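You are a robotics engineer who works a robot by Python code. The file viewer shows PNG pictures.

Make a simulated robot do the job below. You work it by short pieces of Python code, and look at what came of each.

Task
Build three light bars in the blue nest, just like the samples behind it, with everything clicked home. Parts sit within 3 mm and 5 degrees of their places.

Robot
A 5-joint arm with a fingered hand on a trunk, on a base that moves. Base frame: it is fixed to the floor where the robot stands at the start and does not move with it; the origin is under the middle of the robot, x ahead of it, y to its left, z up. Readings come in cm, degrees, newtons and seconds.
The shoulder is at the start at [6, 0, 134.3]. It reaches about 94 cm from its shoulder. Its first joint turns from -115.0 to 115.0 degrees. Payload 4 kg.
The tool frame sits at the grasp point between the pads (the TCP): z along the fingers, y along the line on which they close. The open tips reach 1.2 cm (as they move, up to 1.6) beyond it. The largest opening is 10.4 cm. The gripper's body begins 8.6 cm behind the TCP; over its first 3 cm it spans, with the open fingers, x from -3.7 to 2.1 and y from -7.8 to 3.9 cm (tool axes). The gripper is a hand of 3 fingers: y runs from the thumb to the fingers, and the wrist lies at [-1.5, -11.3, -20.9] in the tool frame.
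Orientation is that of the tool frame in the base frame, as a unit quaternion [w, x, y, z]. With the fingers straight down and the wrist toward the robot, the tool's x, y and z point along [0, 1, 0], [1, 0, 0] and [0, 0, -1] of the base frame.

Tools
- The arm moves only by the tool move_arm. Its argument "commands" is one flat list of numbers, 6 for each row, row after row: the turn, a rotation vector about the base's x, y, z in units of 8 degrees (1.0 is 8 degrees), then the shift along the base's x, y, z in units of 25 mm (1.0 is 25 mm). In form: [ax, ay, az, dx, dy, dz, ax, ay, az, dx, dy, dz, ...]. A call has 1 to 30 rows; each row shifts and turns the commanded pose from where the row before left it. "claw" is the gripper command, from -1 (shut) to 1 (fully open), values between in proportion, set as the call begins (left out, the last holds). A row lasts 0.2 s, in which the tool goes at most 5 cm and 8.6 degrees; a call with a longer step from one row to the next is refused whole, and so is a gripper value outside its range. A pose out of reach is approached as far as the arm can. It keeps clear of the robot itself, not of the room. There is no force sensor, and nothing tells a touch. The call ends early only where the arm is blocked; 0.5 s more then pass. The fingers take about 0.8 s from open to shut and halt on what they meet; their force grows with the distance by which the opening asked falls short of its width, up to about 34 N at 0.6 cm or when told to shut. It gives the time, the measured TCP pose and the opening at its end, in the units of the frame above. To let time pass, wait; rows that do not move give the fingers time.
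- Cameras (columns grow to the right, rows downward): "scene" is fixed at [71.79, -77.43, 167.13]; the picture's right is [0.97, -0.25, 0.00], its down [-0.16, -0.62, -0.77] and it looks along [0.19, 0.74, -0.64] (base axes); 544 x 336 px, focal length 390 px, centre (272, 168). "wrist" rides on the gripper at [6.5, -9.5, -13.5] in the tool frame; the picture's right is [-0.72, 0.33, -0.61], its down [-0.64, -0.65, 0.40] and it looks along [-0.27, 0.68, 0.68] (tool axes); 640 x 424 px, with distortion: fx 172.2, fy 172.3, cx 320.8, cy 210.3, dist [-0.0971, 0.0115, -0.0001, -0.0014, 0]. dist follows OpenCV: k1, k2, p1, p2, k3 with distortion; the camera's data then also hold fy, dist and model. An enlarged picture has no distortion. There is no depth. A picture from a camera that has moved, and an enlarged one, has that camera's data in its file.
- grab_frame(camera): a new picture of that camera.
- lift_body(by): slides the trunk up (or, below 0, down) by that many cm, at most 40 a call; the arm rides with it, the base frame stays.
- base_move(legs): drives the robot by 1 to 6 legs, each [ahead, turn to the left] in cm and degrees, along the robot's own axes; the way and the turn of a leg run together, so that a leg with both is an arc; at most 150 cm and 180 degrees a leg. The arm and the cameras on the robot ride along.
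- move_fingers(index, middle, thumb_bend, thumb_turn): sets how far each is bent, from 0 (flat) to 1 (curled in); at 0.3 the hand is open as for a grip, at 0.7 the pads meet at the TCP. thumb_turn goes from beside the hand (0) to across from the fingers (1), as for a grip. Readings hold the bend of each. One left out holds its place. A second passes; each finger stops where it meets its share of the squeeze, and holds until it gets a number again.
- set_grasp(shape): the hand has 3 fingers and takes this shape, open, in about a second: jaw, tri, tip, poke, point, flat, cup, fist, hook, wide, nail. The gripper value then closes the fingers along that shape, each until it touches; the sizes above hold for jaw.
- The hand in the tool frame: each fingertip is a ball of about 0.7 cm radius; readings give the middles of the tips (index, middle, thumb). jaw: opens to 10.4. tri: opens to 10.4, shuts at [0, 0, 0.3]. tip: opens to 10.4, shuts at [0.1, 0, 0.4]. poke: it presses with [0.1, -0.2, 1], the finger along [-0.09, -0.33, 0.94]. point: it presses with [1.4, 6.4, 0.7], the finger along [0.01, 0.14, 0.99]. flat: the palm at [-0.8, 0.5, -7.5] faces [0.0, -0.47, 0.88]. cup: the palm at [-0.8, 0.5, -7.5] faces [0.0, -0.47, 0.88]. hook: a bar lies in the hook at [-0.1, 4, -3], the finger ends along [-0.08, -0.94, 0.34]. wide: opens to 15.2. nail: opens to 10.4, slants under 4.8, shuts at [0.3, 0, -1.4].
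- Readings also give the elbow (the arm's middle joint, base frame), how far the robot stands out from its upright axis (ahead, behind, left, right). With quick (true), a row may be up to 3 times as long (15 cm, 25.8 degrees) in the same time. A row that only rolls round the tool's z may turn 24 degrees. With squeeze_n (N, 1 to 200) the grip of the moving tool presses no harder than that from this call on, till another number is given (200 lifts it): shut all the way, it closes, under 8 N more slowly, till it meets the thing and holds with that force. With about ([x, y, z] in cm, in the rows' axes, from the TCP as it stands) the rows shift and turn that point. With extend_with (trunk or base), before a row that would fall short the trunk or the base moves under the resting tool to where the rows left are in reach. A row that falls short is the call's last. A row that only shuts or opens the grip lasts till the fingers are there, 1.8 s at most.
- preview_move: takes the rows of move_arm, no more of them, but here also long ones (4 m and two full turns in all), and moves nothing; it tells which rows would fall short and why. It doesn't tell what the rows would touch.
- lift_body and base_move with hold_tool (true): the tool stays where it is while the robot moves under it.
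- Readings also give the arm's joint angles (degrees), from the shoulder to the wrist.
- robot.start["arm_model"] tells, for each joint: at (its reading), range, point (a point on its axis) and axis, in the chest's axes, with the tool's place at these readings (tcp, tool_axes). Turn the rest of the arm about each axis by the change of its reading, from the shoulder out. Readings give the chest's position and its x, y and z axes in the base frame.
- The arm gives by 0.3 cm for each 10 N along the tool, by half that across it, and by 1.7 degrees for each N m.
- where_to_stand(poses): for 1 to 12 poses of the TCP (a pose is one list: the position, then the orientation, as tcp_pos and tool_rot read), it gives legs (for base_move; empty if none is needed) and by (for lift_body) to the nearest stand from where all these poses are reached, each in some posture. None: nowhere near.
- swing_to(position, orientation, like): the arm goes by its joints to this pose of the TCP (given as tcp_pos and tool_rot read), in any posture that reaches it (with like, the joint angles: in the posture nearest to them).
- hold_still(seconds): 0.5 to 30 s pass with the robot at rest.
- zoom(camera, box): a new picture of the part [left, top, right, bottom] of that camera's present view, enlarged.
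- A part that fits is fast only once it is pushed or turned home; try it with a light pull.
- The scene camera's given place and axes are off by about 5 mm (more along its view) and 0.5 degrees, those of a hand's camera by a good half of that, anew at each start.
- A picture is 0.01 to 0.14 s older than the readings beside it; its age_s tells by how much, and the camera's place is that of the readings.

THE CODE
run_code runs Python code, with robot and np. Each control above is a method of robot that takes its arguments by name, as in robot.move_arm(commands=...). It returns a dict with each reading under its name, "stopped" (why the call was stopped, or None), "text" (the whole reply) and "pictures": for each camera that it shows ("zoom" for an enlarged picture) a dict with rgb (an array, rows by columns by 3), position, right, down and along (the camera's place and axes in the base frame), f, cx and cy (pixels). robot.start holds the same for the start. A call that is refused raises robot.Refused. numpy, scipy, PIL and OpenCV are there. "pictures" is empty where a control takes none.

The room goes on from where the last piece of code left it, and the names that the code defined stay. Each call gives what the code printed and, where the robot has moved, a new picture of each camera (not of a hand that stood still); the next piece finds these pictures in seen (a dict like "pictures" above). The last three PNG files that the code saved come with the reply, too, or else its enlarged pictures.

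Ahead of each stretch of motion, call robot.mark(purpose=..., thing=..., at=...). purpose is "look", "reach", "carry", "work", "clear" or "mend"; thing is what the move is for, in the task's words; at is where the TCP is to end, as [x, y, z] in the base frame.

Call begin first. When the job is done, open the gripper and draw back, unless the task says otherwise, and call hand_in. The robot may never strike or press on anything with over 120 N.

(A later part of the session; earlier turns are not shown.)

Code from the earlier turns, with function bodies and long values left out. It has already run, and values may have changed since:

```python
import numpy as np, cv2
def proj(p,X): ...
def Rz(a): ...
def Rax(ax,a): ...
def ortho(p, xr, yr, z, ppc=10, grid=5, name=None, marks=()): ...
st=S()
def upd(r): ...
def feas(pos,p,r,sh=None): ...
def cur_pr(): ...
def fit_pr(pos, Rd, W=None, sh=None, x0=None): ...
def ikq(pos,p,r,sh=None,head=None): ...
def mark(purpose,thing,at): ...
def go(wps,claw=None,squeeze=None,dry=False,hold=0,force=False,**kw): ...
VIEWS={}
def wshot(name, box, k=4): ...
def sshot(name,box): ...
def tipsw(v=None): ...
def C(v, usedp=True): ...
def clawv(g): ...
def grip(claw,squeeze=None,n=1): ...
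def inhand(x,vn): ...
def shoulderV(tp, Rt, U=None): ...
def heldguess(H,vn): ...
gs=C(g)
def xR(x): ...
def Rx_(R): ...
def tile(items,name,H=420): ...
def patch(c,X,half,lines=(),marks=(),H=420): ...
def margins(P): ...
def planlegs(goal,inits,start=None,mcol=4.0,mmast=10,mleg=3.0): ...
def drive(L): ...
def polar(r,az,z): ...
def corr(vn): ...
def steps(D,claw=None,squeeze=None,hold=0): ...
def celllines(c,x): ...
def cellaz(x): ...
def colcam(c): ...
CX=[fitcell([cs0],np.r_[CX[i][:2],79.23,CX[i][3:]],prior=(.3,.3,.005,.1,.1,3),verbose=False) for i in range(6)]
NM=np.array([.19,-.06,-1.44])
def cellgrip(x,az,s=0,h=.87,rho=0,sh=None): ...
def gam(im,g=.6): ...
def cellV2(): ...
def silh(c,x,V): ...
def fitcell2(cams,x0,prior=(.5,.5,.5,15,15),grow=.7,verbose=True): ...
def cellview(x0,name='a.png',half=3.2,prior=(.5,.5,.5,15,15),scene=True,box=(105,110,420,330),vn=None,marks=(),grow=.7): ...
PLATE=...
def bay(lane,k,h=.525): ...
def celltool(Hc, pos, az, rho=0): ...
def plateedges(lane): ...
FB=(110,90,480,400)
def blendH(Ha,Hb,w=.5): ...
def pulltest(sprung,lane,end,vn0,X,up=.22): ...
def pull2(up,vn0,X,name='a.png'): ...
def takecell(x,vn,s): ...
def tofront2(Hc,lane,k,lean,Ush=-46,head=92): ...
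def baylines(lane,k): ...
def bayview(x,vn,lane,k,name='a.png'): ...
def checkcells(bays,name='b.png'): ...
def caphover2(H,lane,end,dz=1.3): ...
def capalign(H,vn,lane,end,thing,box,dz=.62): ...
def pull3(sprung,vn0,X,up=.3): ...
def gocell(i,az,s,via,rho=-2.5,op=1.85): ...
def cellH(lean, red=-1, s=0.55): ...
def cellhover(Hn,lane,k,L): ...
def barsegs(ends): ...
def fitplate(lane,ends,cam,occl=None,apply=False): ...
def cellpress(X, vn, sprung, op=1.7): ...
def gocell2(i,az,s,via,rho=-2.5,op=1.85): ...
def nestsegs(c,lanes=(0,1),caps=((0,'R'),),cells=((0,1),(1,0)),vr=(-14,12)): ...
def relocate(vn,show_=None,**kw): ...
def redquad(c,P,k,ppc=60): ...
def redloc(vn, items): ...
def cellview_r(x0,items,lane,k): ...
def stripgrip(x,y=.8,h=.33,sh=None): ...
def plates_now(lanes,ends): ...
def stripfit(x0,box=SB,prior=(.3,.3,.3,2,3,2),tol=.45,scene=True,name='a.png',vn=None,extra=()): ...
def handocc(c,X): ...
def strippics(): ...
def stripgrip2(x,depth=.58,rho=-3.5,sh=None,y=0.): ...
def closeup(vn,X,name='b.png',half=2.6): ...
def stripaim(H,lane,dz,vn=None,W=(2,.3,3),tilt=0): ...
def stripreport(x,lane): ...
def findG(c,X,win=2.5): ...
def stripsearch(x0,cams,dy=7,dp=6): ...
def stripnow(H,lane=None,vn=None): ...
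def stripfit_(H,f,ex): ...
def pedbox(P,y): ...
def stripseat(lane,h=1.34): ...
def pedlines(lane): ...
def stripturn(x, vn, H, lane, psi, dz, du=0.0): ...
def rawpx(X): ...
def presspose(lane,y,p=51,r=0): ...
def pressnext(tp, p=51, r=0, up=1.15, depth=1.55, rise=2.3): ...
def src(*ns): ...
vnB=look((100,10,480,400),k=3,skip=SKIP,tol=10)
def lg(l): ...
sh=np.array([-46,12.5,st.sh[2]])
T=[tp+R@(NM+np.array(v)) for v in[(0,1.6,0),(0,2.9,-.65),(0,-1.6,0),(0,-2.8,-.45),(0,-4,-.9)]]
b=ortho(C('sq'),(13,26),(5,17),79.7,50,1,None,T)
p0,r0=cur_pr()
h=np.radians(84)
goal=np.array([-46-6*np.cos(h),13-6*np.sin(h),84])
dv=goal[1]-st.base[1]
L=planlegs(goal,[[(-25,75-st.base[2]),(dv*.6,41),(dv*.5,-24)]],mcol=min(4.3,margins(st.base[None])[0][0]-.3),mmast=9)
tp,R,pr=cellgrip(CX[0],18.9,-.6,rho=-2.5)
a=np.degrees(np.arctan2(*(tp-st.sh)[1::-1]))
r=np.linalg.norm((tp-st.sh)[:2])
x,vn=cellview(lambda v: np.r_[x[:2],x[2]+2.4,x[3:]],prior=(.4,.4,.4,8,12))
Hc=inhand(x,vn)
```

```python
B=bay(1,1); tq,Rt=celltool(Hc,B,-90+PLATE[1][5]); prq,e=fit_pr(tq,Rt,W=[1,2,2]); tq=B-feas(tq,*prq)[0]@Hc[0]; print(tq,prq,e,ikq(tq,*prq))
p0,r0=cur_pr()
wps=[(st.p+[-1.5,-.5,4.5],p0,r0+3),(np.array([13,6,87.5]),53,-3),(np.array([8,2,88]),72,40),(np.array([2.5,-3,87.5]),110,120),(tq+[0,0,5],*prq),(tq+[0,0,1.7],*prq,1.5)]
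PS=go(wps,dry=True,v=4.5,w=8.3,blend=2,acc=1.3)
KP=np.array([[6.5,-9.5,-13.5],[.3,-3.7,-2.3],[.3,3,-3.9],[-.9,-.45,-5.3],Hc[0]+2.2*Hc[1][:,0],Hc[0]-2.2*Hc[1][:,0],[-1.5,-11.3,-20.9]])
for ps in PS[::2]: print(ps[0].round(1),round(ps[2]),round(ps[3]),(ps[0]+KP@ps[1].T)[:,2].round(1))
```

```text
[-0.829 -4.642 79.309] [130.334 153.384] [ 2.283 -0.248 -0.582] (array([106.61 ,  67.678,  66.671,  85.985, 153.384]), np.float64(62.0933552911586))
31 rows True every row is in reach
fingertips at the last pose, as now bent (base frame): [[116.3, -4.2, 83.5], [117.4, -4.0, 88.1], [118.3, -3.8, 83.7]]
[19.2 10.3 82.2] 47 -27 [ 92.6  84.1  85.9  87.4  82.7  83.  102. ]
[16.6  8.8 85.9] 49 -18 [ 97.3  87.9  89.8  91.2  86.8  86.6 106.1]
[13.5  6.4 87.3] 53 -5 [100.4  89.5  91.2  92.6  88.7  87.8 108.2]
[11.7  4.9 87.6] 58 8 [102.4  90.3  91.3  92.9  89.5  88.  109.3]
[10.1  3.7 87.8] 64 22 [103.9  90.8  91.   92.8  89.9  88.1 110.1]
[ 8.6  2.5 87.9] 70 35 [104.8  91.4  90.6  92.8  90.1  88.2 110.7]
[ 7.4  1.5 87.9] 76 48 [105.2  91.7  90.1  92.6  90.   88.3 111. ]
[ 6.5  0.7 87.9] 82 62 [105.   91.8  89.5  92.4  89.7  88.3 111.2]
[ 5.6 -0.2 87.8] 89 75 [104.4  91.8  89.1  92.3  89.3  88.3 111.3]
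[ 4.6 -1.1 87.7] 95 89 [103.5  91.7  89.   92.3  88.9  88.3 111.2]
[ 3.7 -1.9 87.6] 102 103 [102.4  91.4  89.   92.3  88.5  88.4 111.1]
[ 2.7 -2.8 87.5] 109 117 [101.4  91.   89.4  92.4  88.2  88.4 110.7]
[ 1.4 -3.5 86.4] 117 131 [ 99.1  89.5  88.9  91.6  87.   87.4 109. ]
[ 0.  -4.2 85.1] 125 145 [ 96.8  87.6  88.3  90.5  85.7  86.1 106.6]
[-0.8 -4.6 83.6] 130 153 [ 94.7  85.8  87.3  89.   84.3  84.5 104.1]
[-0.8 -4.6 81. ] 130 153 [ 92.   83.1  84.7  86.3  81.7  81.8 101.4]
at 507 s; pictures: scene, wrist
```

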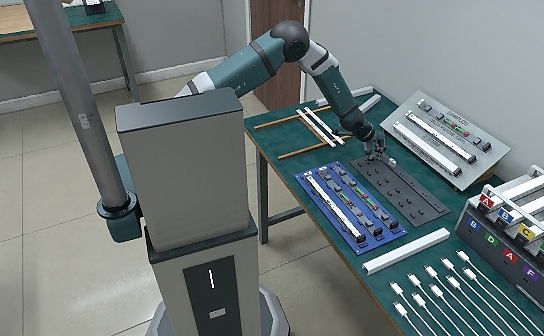

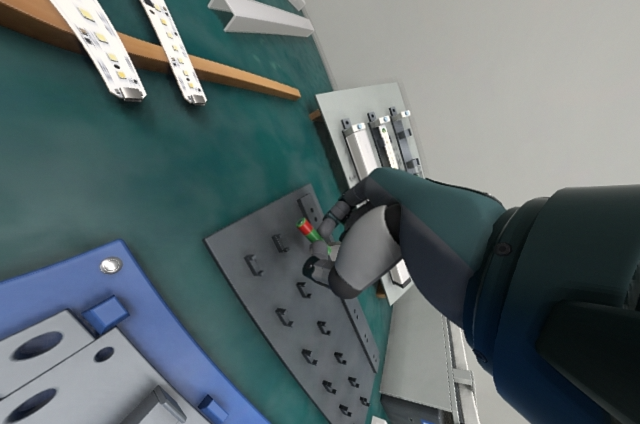

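```python
mark('carry','cell',tq)
go(wps,v=4.5,w=8.3,blend=2,acc=1.3,hold=1)
print(FB)
x,vn=cellview_r(lambda v: heldguess(Hc,v),[],1,1); H2=inhand(x,vn); print(H2[0]-Hc[0])
```

```text
go 31 rows: tcp [-0.762 -4.488 81.16 ] err [0.067 0.154 0.151] [0.387 0.013 0.417] gap 0.5 stop None
["joints allow a turn about the tool's z of: [0.0, 0.0]"]
(110, 90, 480, 400)
locate w148 3 pts dp [ 0.171  0.159  0.015  0.046 -0.075  0.002] sd [0.022 0.024 0.018] rms 0.61
cellfit [ -0.713  -5.643  81.721 -96.831 -12.375] [102] inl 0.39
tips z [82.519 82.619] mid-cell (cell axes) [-0.467  0.069  0.766] in hand [ 0.858 -0.164 -0.744] [ 0.993  0.09  -0.082] gap 0.5
x-B [-0.162  0.115  1.664] (np.float64(-96.83102706373847), np.float64(-12.37488613403553))
[0.014 0.145 0.294]
at 514 s; pictures: scene, wrist, a.png
```

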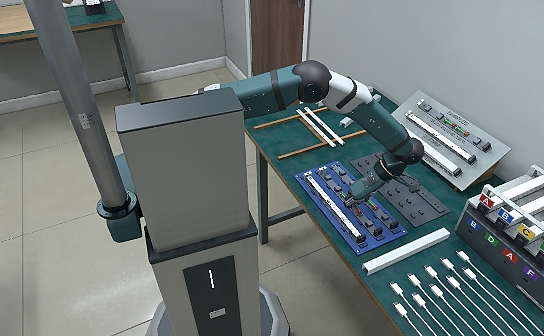

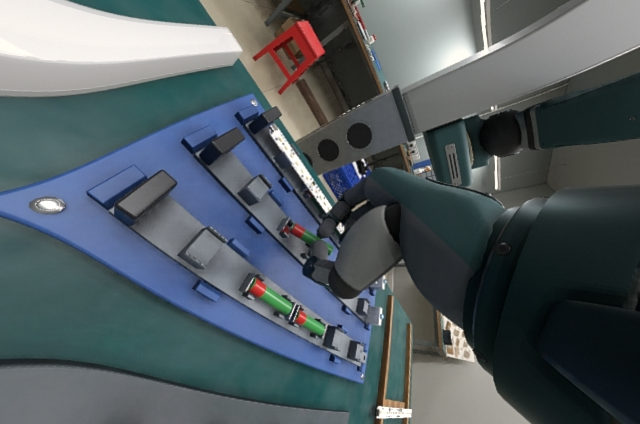

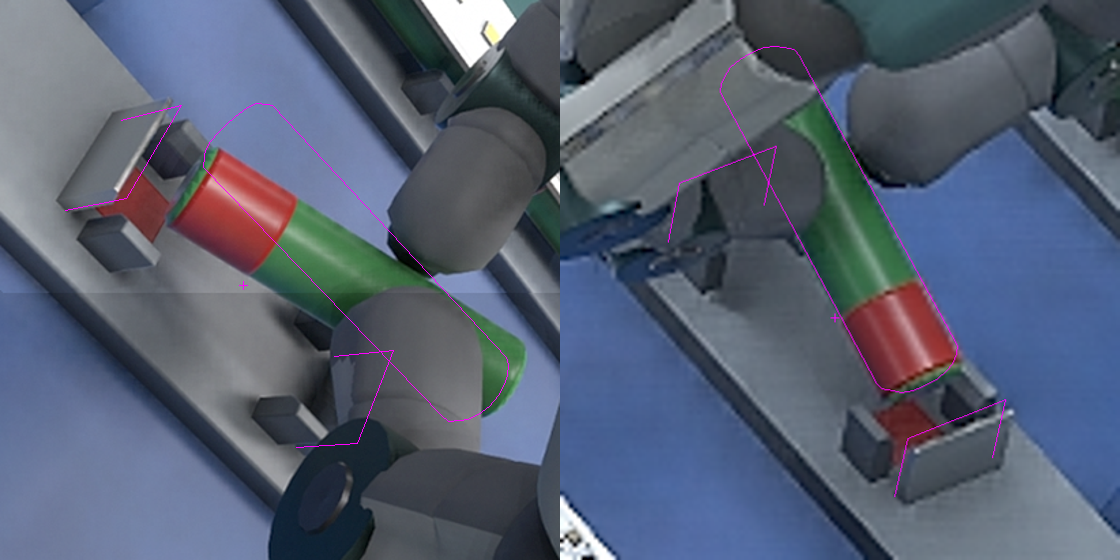

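```python
x0=np.r_[x[:3],Rx_(Rz(-90)@Rax([0,1,0],18))]
for g in(1.2,.6):
    x0,_=cellview(x0,vn=vn,prior=(.5,.5,.5,15,20),grow=g)
x=x0; H2=inhand(x,vn); print('x-B',x[:3]-B,cellaz(x),H2[0],H2[1][:,0]); bayview(x,vn,1,1)
for s in(-1,1): print(x[:3]+s*2.2*xR(x)[:,0]-B)
```

```text
cellfit [ -0.593  -5.475  81.539 -89.529 -25.14 ] [205, 80] inl 0.76
tips z [82.519 82.619] mid-cell (cell axes) [-0.541 -0.016  0.884] in hand [ 0.748 -0.281 -0.52 ] [ 0.99  -0.033  0.138] gap 0.5
cellfit [ -0.593  -5.475  81.539 -89.533 -25.146] [205, 80] inl 0.77
tips z [82.519 82.619] mid-cell (cell axes) [-0.541 -0.017  0.884] in hand [ 0.748 -0.281 -0.519] [ 0.99  -0.033  0.138] gap 0.5
x-B [-0.041  0.283  1.482] (np.float64(-89.53269297464483), np.float64(-25.146081418796047)) [ 0.748 -0.281 -0.519] [ 0.99  -0.033  0.138]
[-0.057  2.275  2.417]
[-0.025 -1.708  0.547]
at 514 s; pictures: a.png
```

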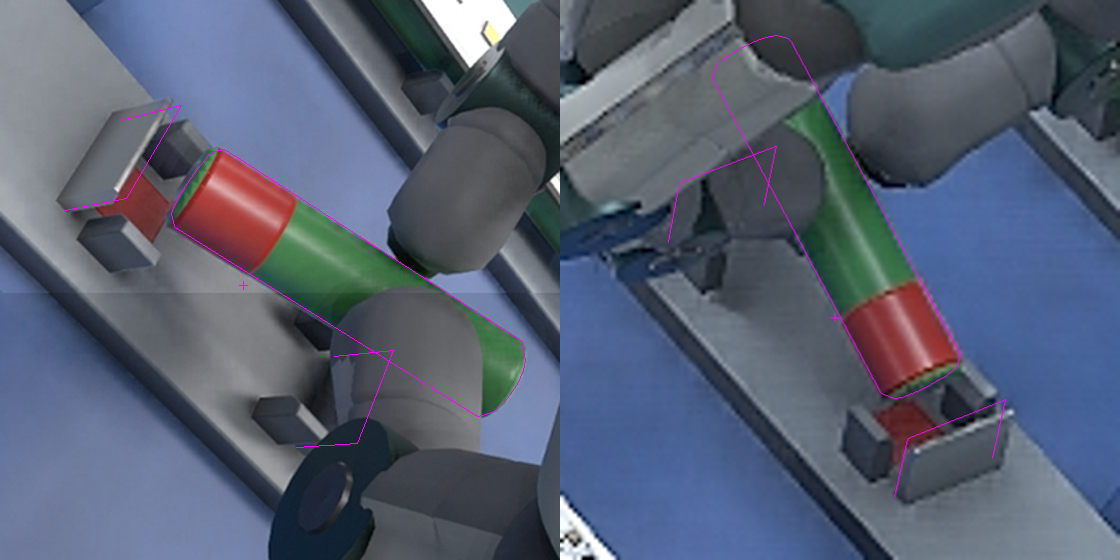

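```python
mark('work','cell',st.p+[0,-.3,-1.8])
steps([(.03,-.22,-.05),(0,0,-.3),(0,0,-.3)],hold=1)
def cellnow(x,piv=-.55,drop=0):
    out=[]
    for el in np.arange(0,30,5.):
        P=x[:3]+xR(x)[:,0]*piv+drop; R=Rz(-90)@Rax([0,1,0],el); out.append(np.r_[P-R[:,0]*piv,Rx_(R)])
    return out
def bestcell(cands,vn):
    c=C(vn+'h'); g=colcam(c)['_g'][...,0]>50; sc=[]
    for y in cands:
        m=np.zeros(g.shape,np.uint8); cv2.fillConvexPoly(m,silh(c,y,cellV2()).astype(np.int32),1); sc.append((g&(m>0)).sum())
    return cands[int(np.argmax(sc))]
tp0=C(vn)['tp']
x,vn=cellview_r(lambda v: bestcell(cellnow(x,drop=C(v)['tp']-tp0),v),[],1,1)
for s in(-1,1): print(x[:3]+s*2.2*xR(x)[:,0]-B)
```

```text
steps: tcp [-0.783 -4.901 80.62 ] moved [-0.021 -0.414 -0.54 ] asked [ 0.03 -0.22 -0.65] gap 0.5 None t 515.2
locate w149 3 pts dp [ 0.102  0.037 -0.024  0.051 -0.007 -0.003] sd [0.022 0.023 0.019] rms 1.31
cellfit [ -0.597  -5.734  80.96  -89.53  -22.674] [220, 96] inl 0.72
tips z [81.899 81.996] mid-cell (cell axes) [-0.484 -0.016  0.868] in hand [ 0.731 -0.282 -0.559] [ 0.994 -0.041  0.098] gap 0.5
x-B [-0.045  0.025  0.903] (np.float64(-89.52956257510372), np.float64(-22.674417716944767))
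[-0.062  2.055  1.751]
[-0.028 -2.005  0.055]
at 515 s; pictures: scene, wrist, a.png
```

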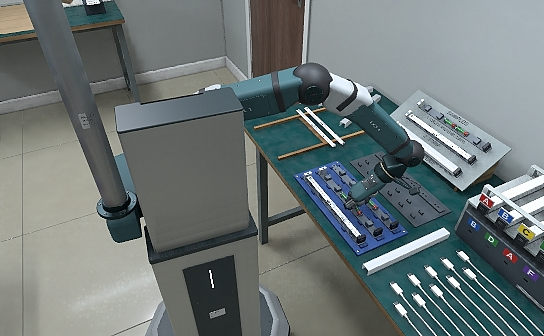

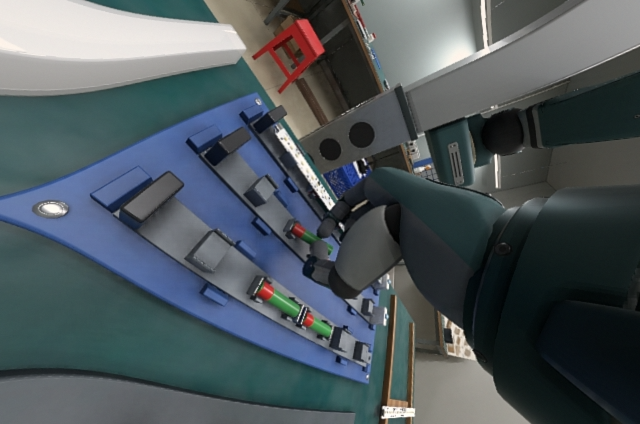

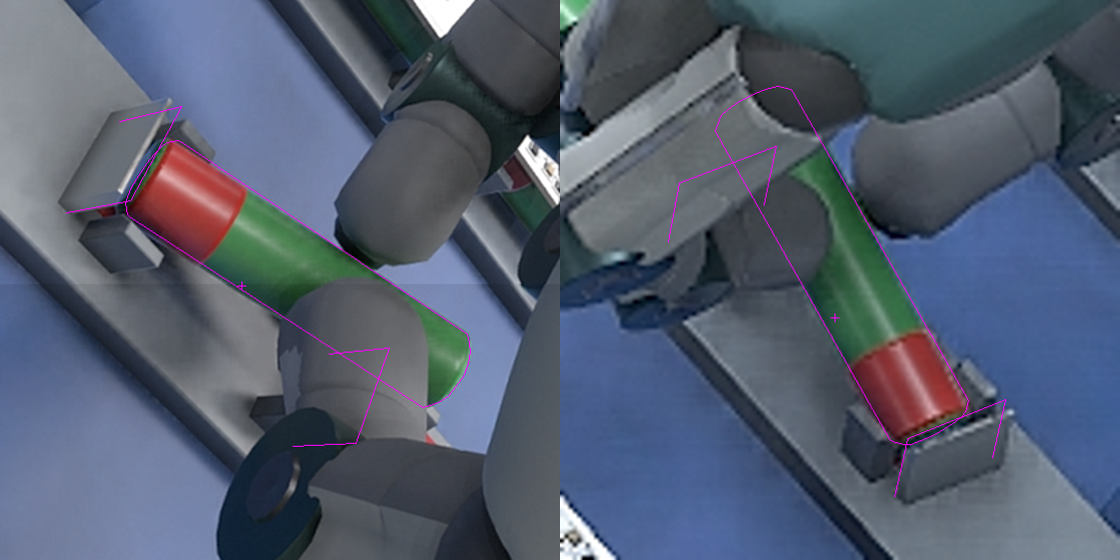

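```python
tp0=C(vn)['tp']
steps([(.03,0,-.25),(0,0,-.25),(0,0,-.2)],hold=1)
x,vn=cellview_r(lambda v: bestcell(cellnow(x,drop=C(v)['tp']-tp0),v),[],1,1)
for s in(-1,1): print(x[:3]+s*2.2*xR(x)[:,0]-B)
```

```text
steps: tcp [-0.661 -4.905 80.26 ] moved [ 0.122 -0.004 -0.36 ] asked [ 0.03  0.   -0.7 ] gap 0.34 None t 516.2
locate w150 3 pts dp [ 0.163  0.048 -0.065 -0.054  0.009 -0.02 ] sd [0.023 0.023 0.019] rms 1.05
dropped ['n1']
locate w150 2 pts dp [ 0.166  0.052 -0.065 -0.056  0.014 -0.03 ] sd [0.023 0.023 0.019] rms 0.19
cellfit [ -0.651  -5.607  80.644 -85.988 -13.749] [145, 89] inl 0.51
tips z [81.437 81.695] mid-cell (cell axes) [-0.197  0.138  0.901] in hand [ 0.571 -0.178 -0.635] [ 0.993 -0.102 -0.055] gap 0.34
x-B [-0.099  0.151  0.587] (np.float64(-85.98750877897311), np.float64(-13.748882248130215))
[-0.249  2.283  1.11 ]
[ 0.05  -1.98   0.064]
at 516 s; pictures: scene, wrist, a.png
```

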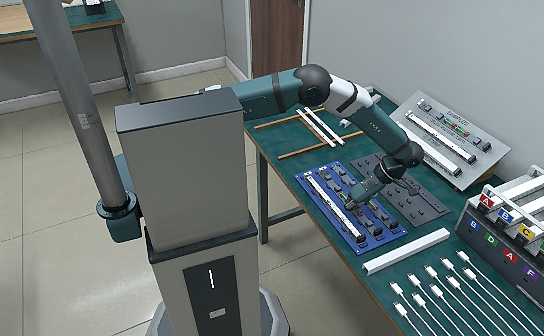

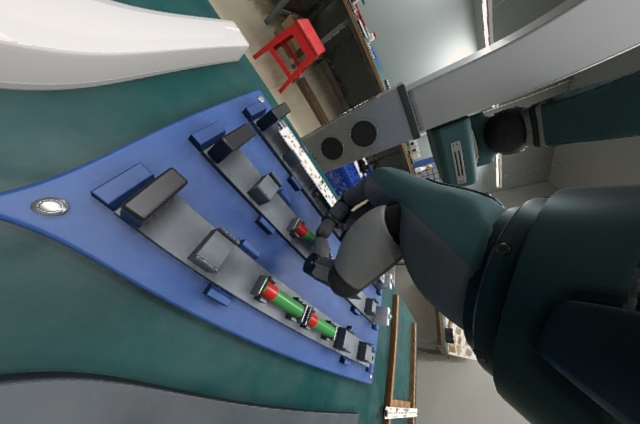

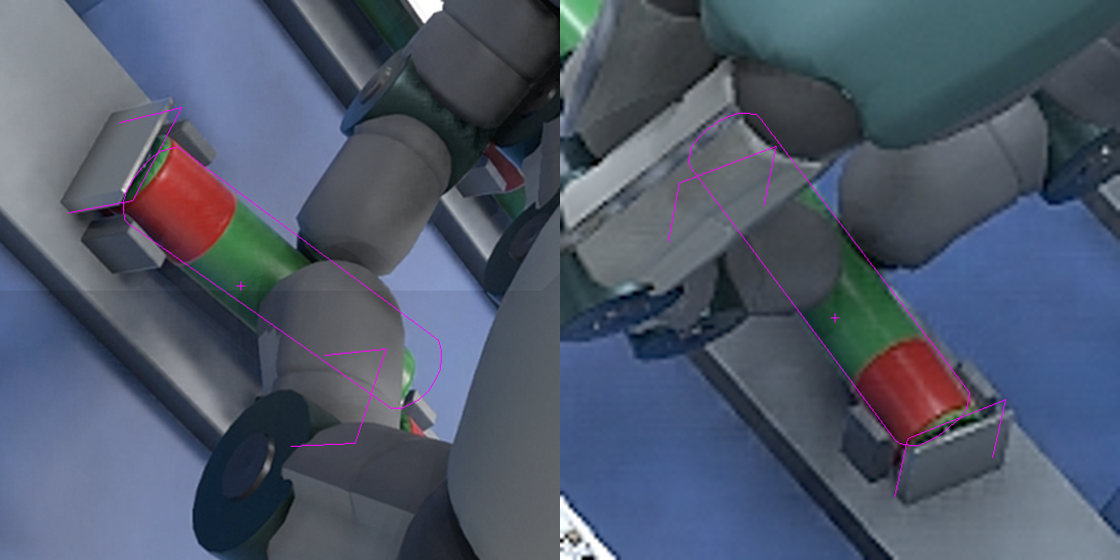

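```python
x0=np.r_[B+[0,0,.15],Rx_(Rz(-90))]
x,_=cellview(x0,vn=vn,prior=(.2,.2,.4,3,10),grow=.5)
print('x-B',x[:3]-B,cellaz(x)); bayview(x,vn,1,1)
for s in(-1,1): print(x[:3]+s*2.2*xR(x)[:,0]-B)
print(tipsw(C(vn))-B)
```

```text
cellfit [ -0.562  -5.559  80.508 -88.931  -9.199] [144, 89] inl 0.53
tips z [81.437 81.695] mid-cell (cell axes) [-0.107  0.049  1.054] in hand [ 0.561 -0.266 -0.491] [ 0.989 -0.053 -0.135] gap 0.34
x-B [-0.01   0.2    0.451] (np.float64(-88.93080889840653), np.float64(-9.198816407588641))
[-0.051  2.371  0.803]
[ 0.03  -1.972  0.1  ]
[[-0.767  0.112  1.38 ]
 [ 0.074  0.077  5.819]
 [ 0.846  0.165  1.639]]
at 516 s; pictures: a.png
```

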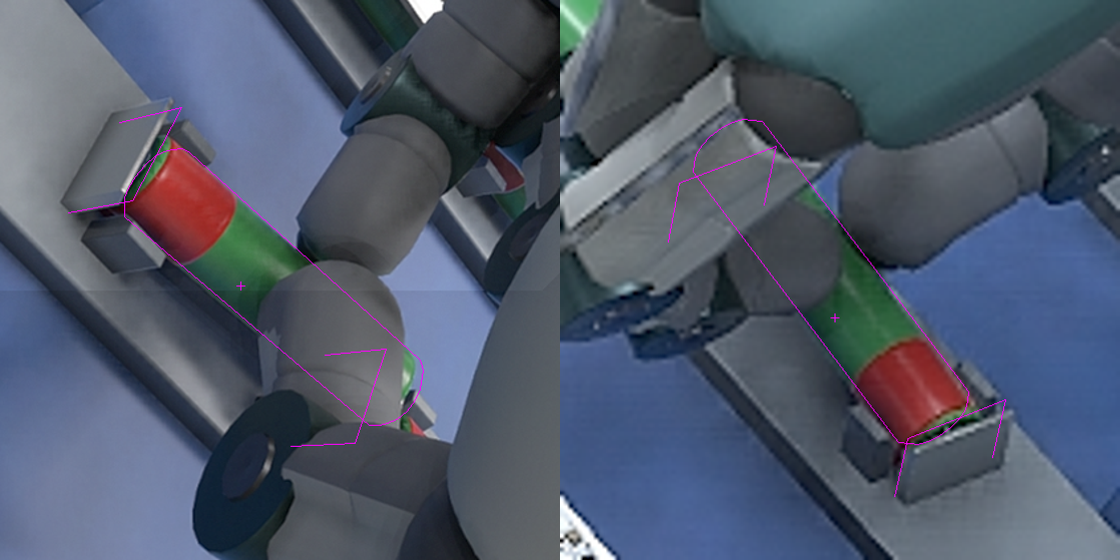

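```python
xs=np.r_[B+[0,0,.08],Rx_(Rz(-90))]
tile([gam(patch(c_,B+[0,.3,.3],3.0,H=800),.7) for c_ in (C(vn+'h'),C('s'+vn))],'a.png',800)
tile([gam(patch(c_,B+[0,.3,.3],3.0,celllines(c_,xs),H=800),.7) for c_ in (C(vn+'h'),C('s'+vn))],'b.png',800)
```

```text
at 516 s; pictures: a.png, b.png
```

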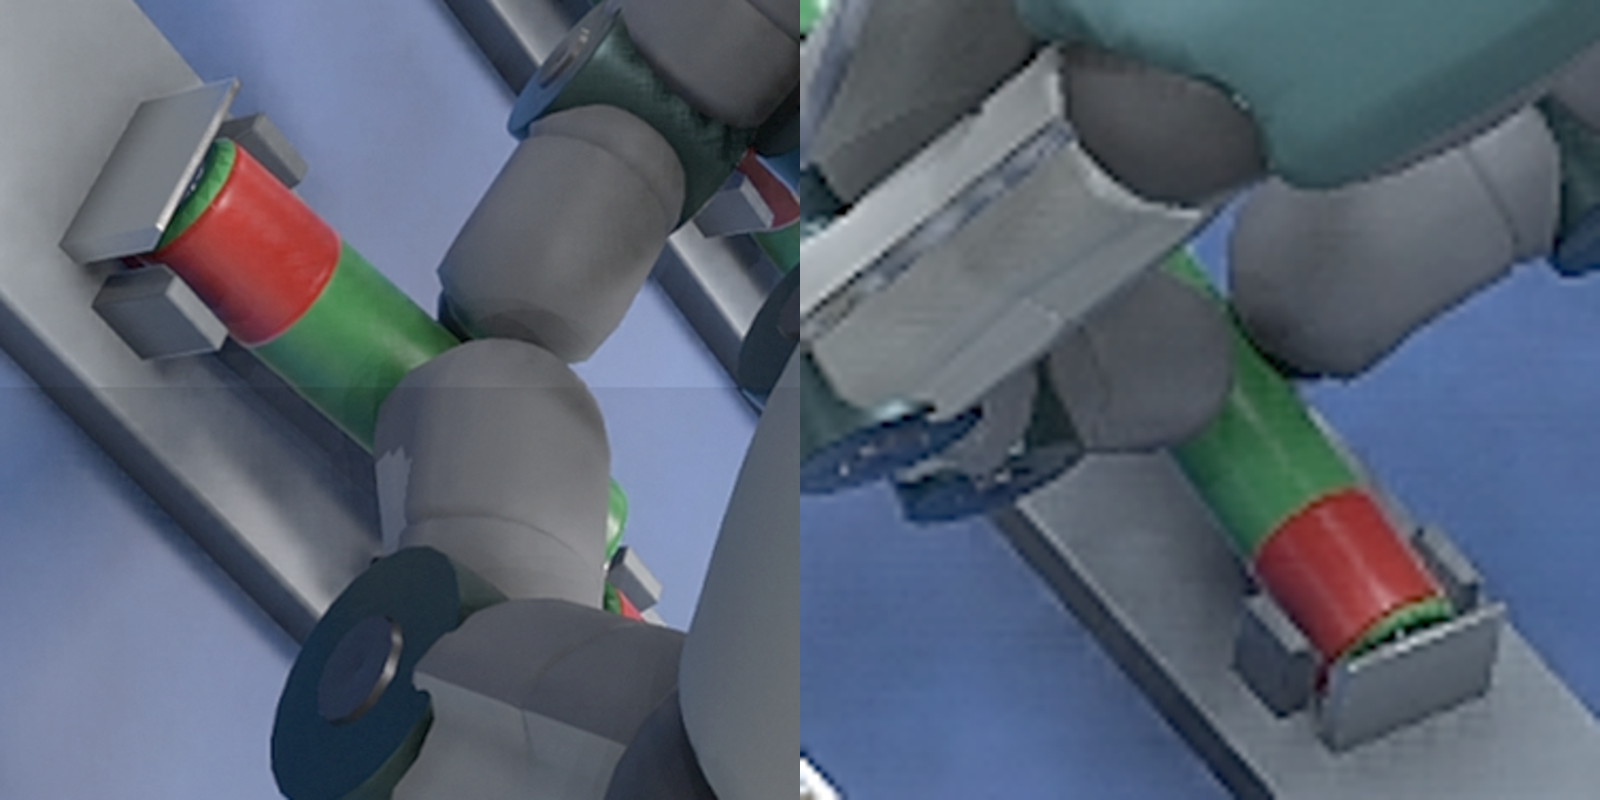

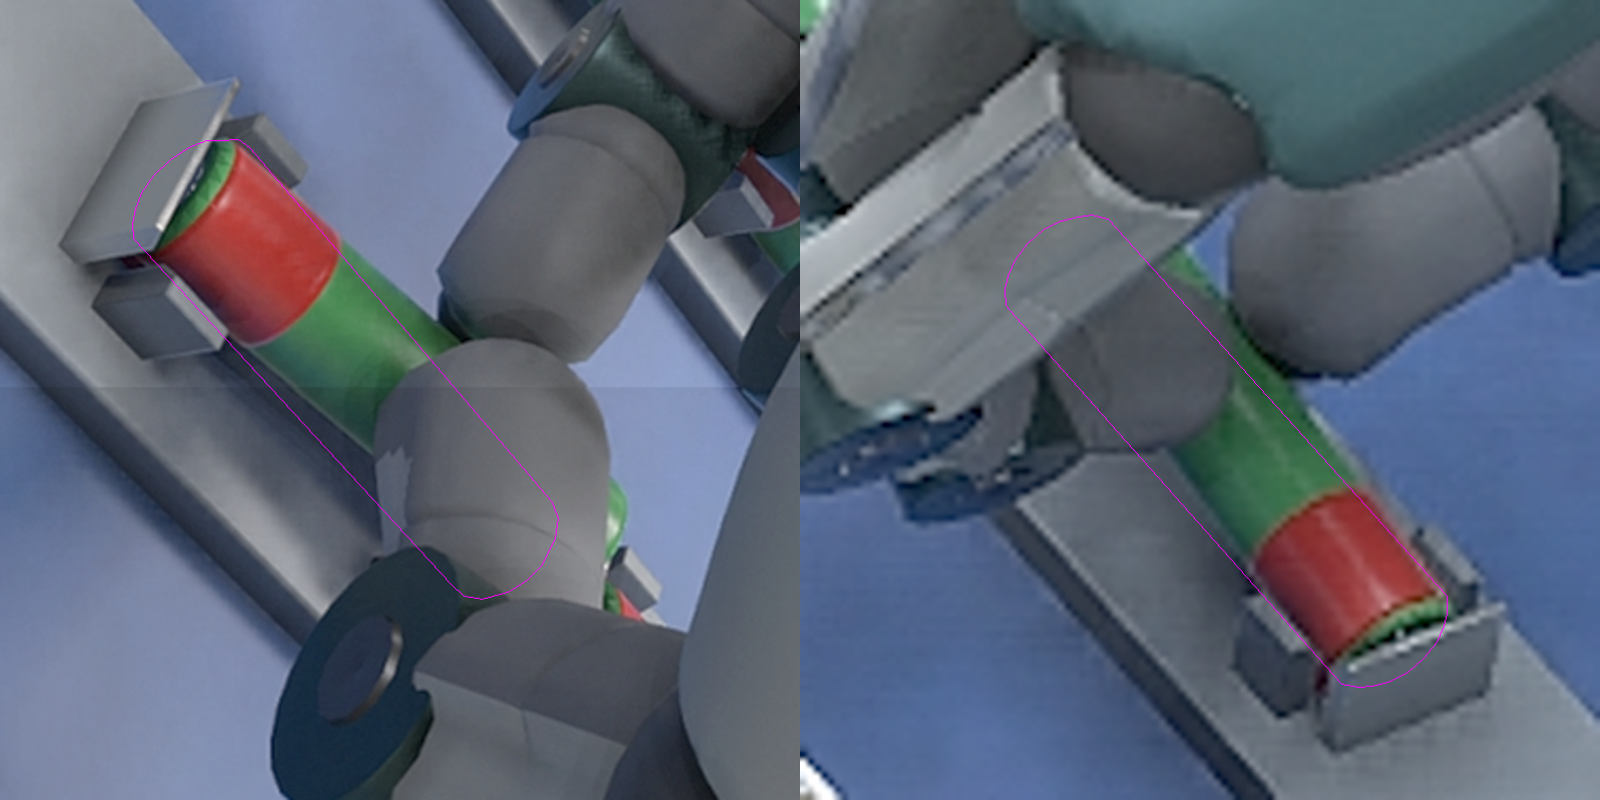

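```python
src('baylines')
steps([(0,-.12,.05),(0,-.14,0),(0,0,-.1)],hold=1)
def twocell(vn):
    tile([gam(patch(c_,B+[0,.3,.3],3.0,celllines(c_,xs),H=700),.7) for c_ in (C(vn+'h'),C('s'+vn))],'a.png',700)
x,vn=cellview_r(np.r_[B+[0,0,.3],Rx_(Rz(-90)@Rax([0,1,0],5))],[],1,1); twocell(vn); print(tipsw(C(vn))-B)
```

```text
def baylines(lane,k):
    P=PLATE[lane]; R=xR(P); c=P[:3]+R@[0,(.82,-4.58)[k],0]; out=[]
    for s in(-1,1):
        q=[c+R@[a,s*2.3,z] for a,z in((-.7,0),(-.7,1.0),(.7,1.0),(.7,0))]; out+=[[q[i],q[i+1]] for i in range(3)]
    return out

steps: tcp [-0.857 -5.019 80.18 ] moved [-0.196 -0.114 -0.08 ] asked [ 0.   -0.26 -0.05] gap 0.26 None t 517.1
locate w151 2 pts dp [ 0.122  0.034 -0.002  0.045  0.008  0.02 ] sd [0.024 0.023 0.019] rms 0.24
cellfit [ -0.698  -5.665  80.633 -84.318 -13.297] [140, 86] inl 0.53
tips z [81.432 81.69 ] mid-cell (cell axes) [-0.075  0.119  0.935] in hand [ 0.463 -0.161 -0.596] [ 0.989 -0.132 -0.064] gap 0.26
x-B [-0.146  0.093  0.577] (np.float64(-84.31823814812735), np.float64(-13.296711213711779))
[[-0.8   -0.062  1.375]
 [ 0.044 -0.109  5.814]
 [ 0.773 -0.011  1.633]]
at 517 s; pictures: scene, wrist, a.png
```

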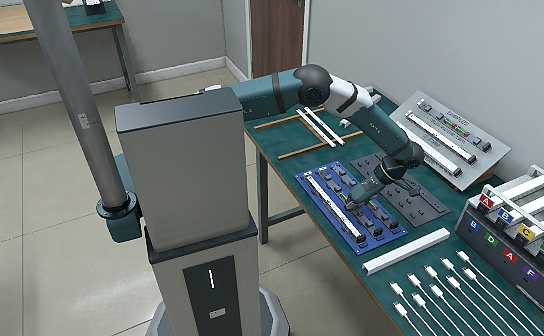

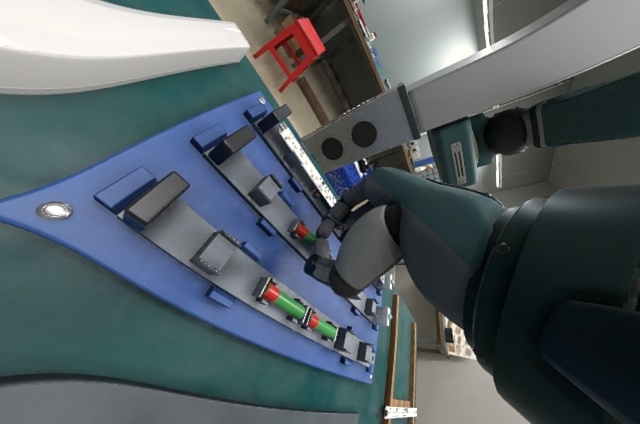

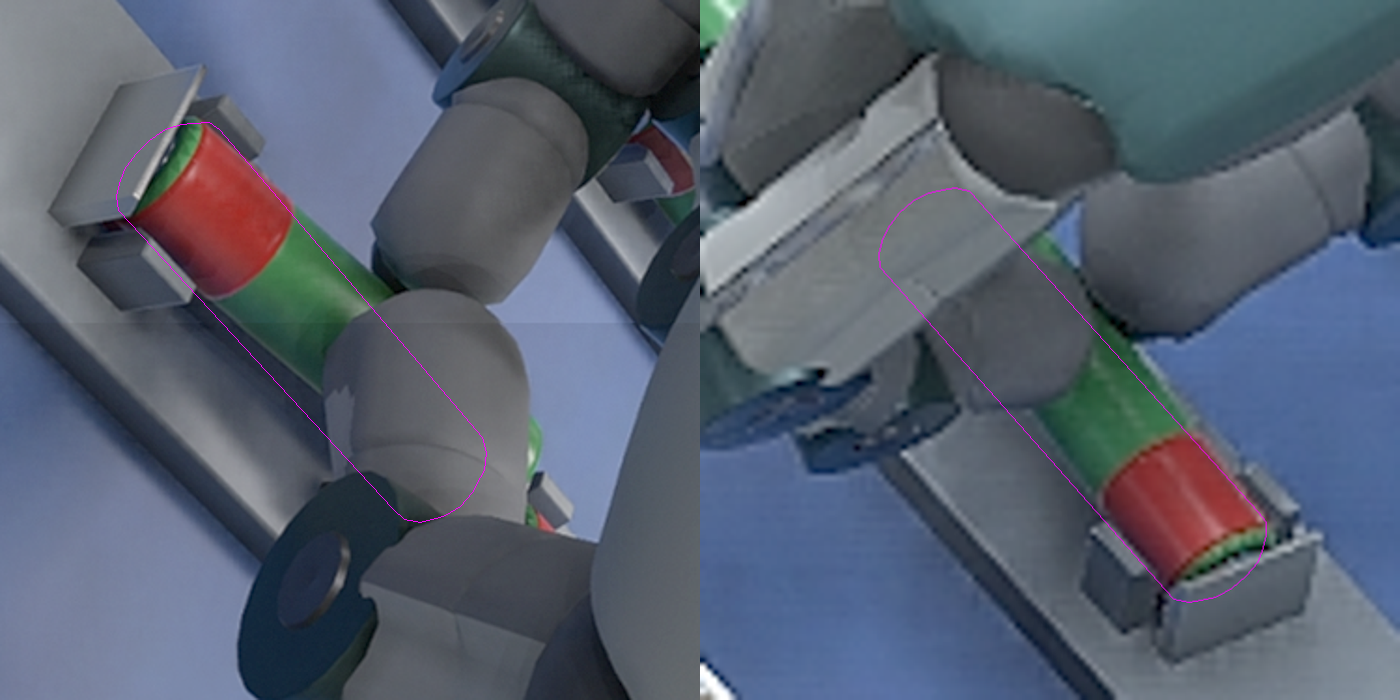

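```python
mark('mend','cell',st.p+[0,-.2,-.9])
steps([(0,0,.3),(0,0,.25)],claw=clawv(1.7),squeeze=34,hold=2)
print(tipsw()+corr(vn)-B)
m=(tipsw()[[0,2]].mean(0)+corr(vn)-B); d=np.array([-.06,.25,.93])-m; print(d)
steps([(d[0],d[1],d[2]*.5),(0,0,d[2]*.5)],hold=1)
x,vn=cellview_r(np.r_[B+[0,0.1,.5],Rx_(Rz(-90)@Rax([0,1,0],12))],[],1,1); twocell(vn); print(tipsw(C(vn))-B)
```

```text
steps: tcp [-0.944 -5.094 80.49 ] moved [-0.086 -0.075  0.31 ] asked [0.   0.   0.55] gap 1.82 None t 518.4
[[-1.973  0.023  1.693]
 [ 0.029  0.027  5.26 ]
 [ 1.229 -0.017  1.948]]
[ 0.312  0.247 -0.891]
steps: tcp [-0.52  -4.964 79.53 ] moved [ 0.424  0.13  -0.96 ] asked [ 0.312  0.247 -0.891] gap 1.84 None t 519.3
locate w152 3 pts dp [ 0.046 -0.017  0.09   0.023 -0.08  -0.012] sd [0.024 0.023 0.018] rms 1.15
dropped ['n1']
locate w152 2 pts dp [ 0.045 -0.015  0.091  0.059 -0.012 -0.019] sd [0.024 0.023 0.018] rms 0.16
cellfit [ -0.56   -5.76   80.429 -88.429  -7.438] [290, 120] inl 0.68
tips z [80.809 81.055] mid-cell (cell axes) [-0.337  0.052  0.463] in hand [ 0.617  0.013 -1.095] [ 0.984 -0.06  -0.166] gap 1.84
x-B [-0.008 -0.001  0.372] (np.float64(-88.4293203856617), np.float64(-7.438069823760904))
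[[-1.564  0.289  0.752]
 [ 0.446  0.313  4.313]
 [ 1.638  0.26   0.999]]
at 519 s; pictures: scene, wrist, a.png
```

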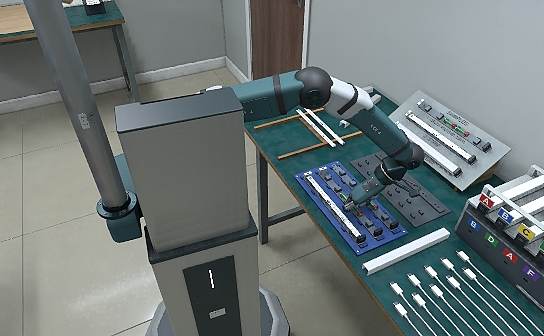

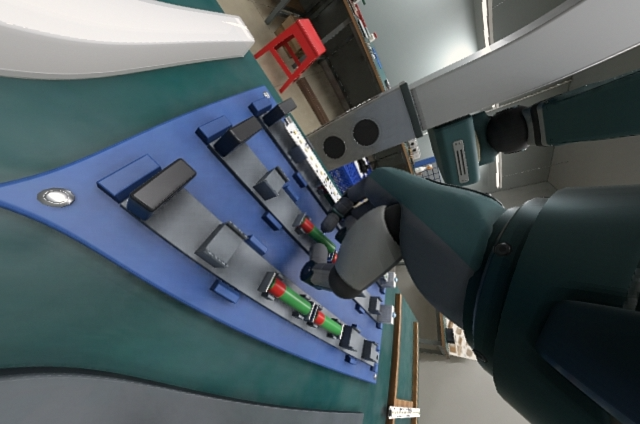

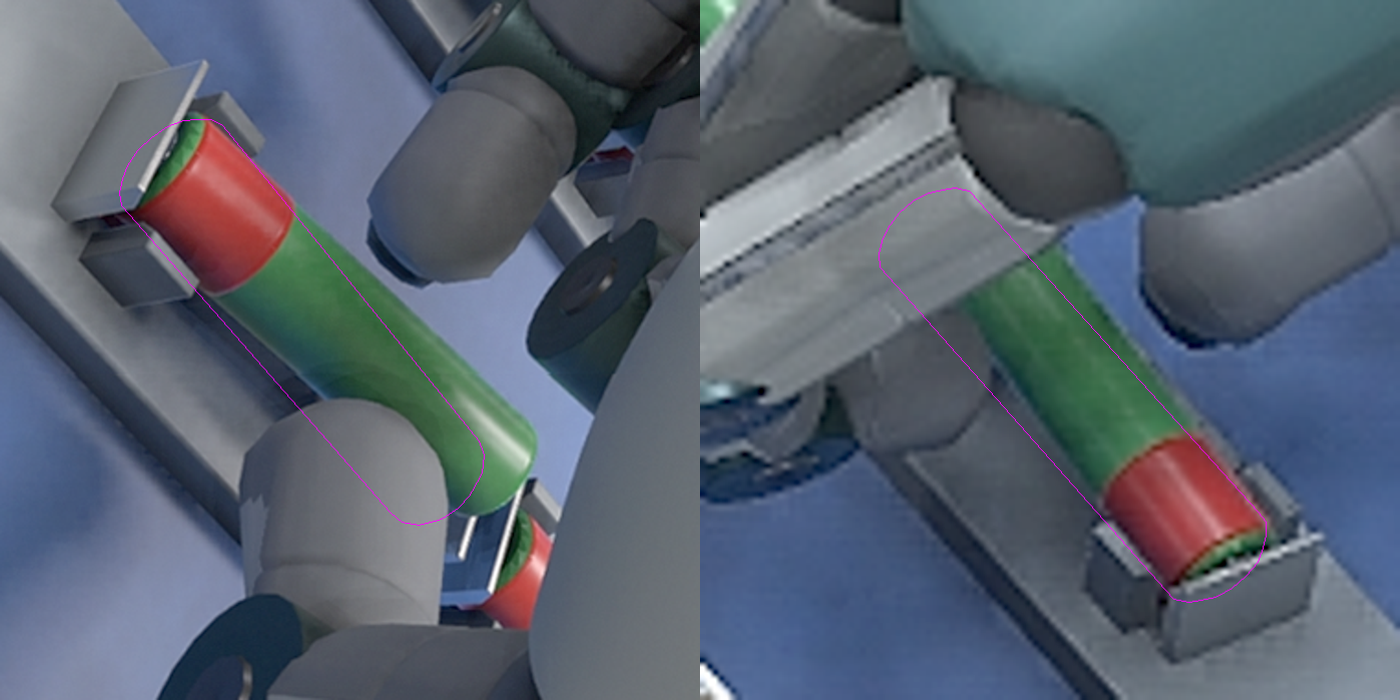

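```python
for el,z in((13,.55),(10,.45)):
    x=fitcell2([C(vn+'h'),C('s'+vn)],np.r_[B+[0,0.1,z],Rx_(Rz(-90)@Rax([0,1,0],el))],prior=(.1,.3,.3,2,8),grow=.5); print(x[:3]-B,cellaz(x))
x=fitcell2([C(vn+'h')],np.r_[B+[0,0.1,.52],Rx_(Rz(-89.8)@Rax([0,1,0],13))],prior=(.03,.3,.3,.5,8),grow=.5); print(x[:3]-B,cellaz(x))
for s in(-1,1): print(x[:3]+s*2.2*xR(x)[:,0]-B)
c_=C(vn+'h'); tile([gam(patch(c_,B+[0,yy,.5],1.4,celllines(c_,x)+baylines(1,1)+baylines(1,0),H=700),.7) for yy in(-2,2.2)],'a.png',700)
```

```text
cellfit [ -0.559  -5.762  80.43  -88.509  -7.497] [290, 120] inl 0.68
[-0.007 -0.004  0.373] (np.float64(-88.5092550516803), np.float64(-7.49673608370015))
cellfit [ -0.559  -5.762  80.43  -88.5    -7.481] [290, 120] inl 0.67
[-0.007 -0.003  0.373] (np.float64(-88.50042980623884), np.float64(-7.480780620457716))
cellfit [ -0.562  -5.796  80.417 -89.658  -8.954] [290] inl 0.78
[-0.01  -0.037  0.36 ] (np.float64(-89.65806514227144), np.float64(-8.954265440791058))
[-0.023  2.136  0.702]
[ 0.003 -2.21   0.018]
at 519 s; pictures: a.png
```

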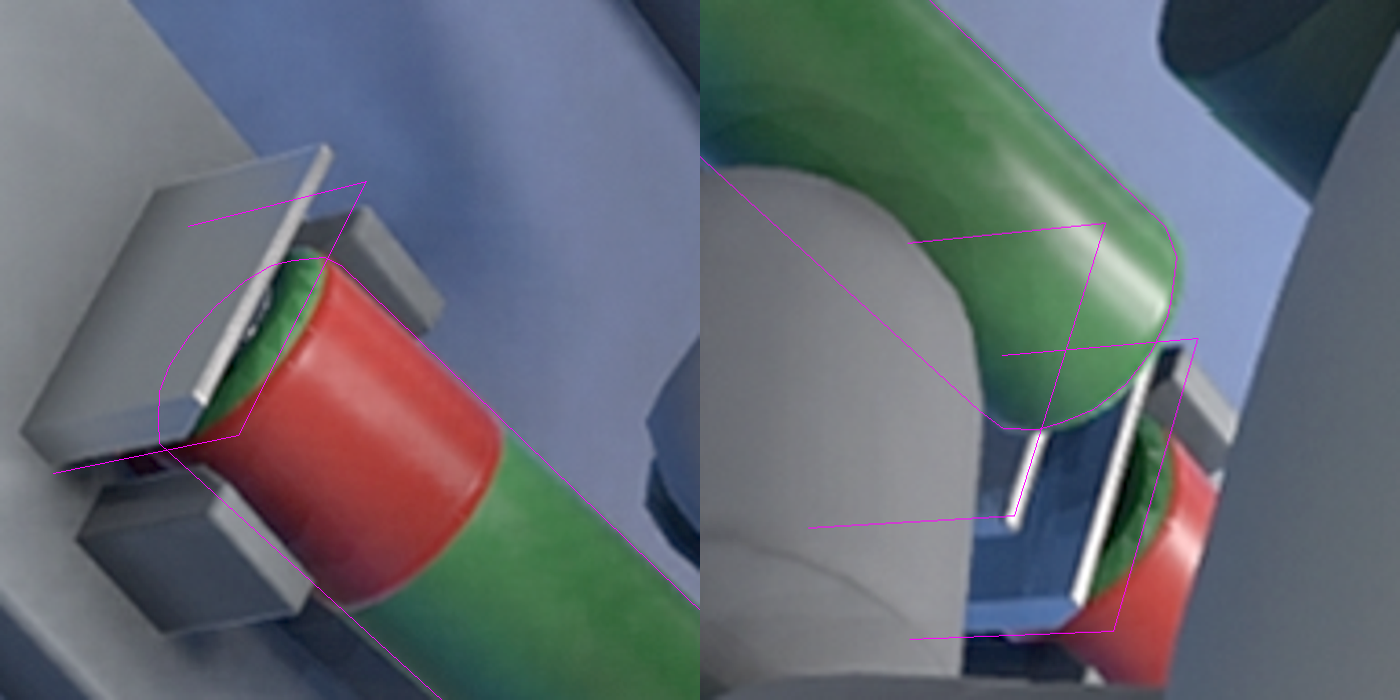

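```python
mark('work','cell',st.p+[0,-.15,-.5])
grip(-1,8)
steps([(-.04,-.12,0),(0,-.08,-.12),(0,0,-.2)],hold=1)
x,vn=cellview_r(np.r_[B+[0,-.05,.2],Rx_(Rz(-90)@Rax([0,1,0],4))],[],1,1); twocell(vn); print(tipsw(C(vn))-B)
```

```text
grip: tcp [-0.554 -4.876 79.48 ] gap 0.55 tips [[0.3, 0.92, -1.32], [-0.95, -0.4, -5.34], [0.14, -1.19, -1.57]] None t 520.8
steps: tcp [-0.569 -5.005 79.35 ] moved [-0.016 -0.129 -0.13 ] asked [-0.04 -0.2  -0.32] gap 0.52 None t 521.8
locate w153 2 pts dp [-0.004  0.139 -0.001  0.1   -0.032  0.049] sd [0.024 0.023 0.018] rms 0.22
cellfit [ -0.479  -5.841  80.426 -88.613  -6.882] [257, 90] inl 0.69
tips z [80.522 80.825] mid-cell (cell axes) [-0.238  0.055  0.221] in hand [ 0.486 -0.173 -1.255] [ 0.982 -0.06  -0.177] gap 0.52
x-B [ 0.073 -0.083  0.369] (np.float64(-88.61317072469316), np.float64(-6.881777382531702))
[[-0.852  0.137  0.465]
 [ 0.189 -0.215  5.062]
 [ 1.099  0.119  0.768]]
at 522 s; pictures: scene, wrist, a.png
```

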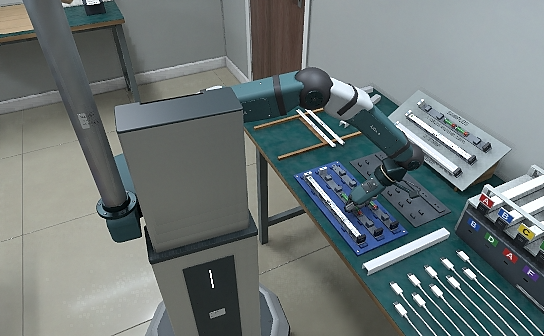

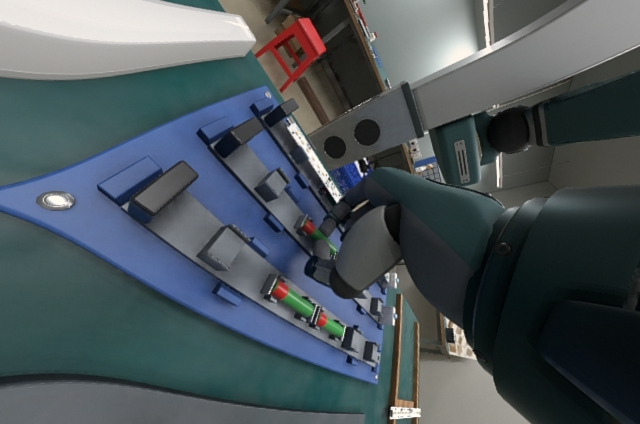

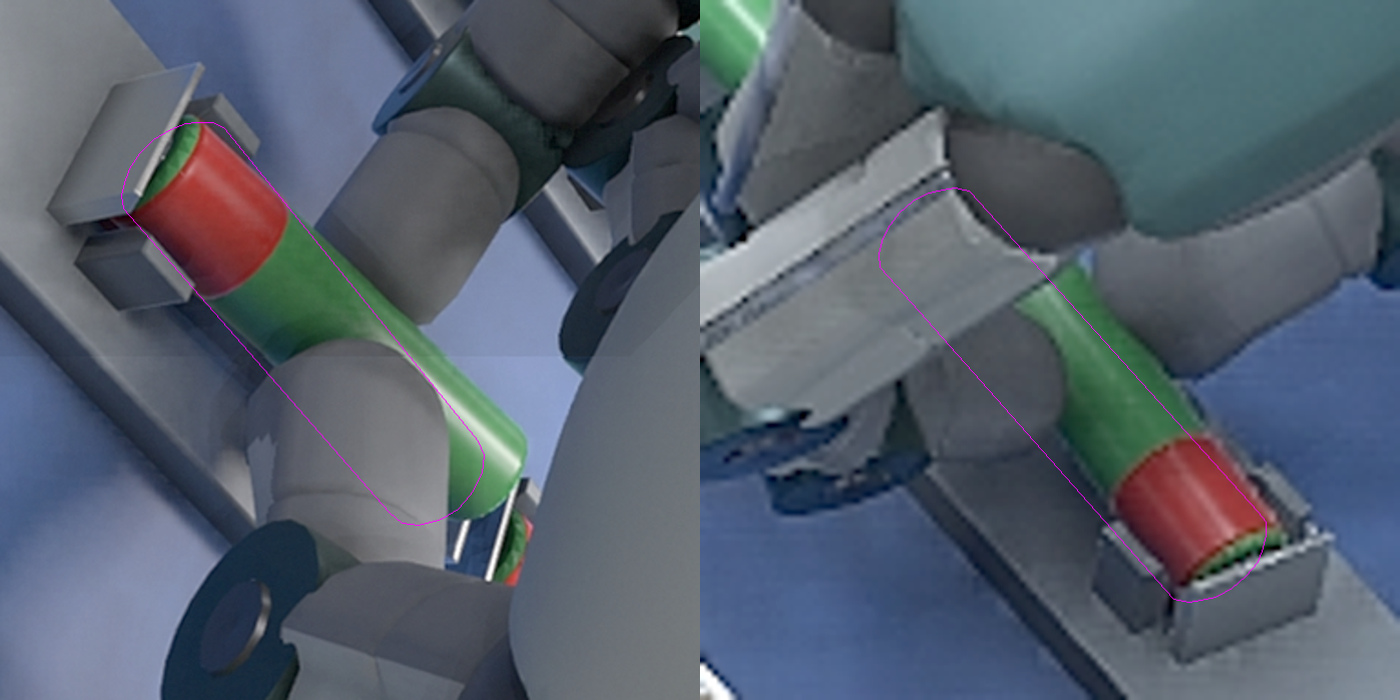

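```python
wshot(vn+'k',[240,255,346,345],6)['pose']=vn; c_=C(vn+'k'); B2=bay(2,1)
gam(patch(c_,B2+[0,.3,0],3.6,H=900),.7).save('a.png')
u,v=proj(gs,B2); sshot('sc',[int(u)-44,int(v)-27,int(u)+44,int(v)+27])
for n in sorted(VIEWS):
    pass
c2=C('sp'); gam(patch(C('s0'),bay(1,1),3,H=600),.8).save('b.png') if False else None
print([n for n in VIEWS if n.endswith('h') and np.linalg.norm(VIEWS[n]['tp'][:2]-[-3,-3])<9])
```

```text
['w45h', 'w46h', 'w47h', 'w48h', 'w49h', 'w50h', 'w51h', 'w63h', 'w64h', 'w65h', 'w66h', 'w67h', 'w68h', 'w95h', 'w96h', 'w97h', 'w98h', 'w99h', 'w103h', 'w104h', 'w105h', 'w106h', 'w107h', 'w120h', 'w124h', 'w130h', 'w133h', 'w148h', 'w149h', 'w150h', 'w151h', 'w152h', 'w153h']
at 522 s; pictures: a.png
```

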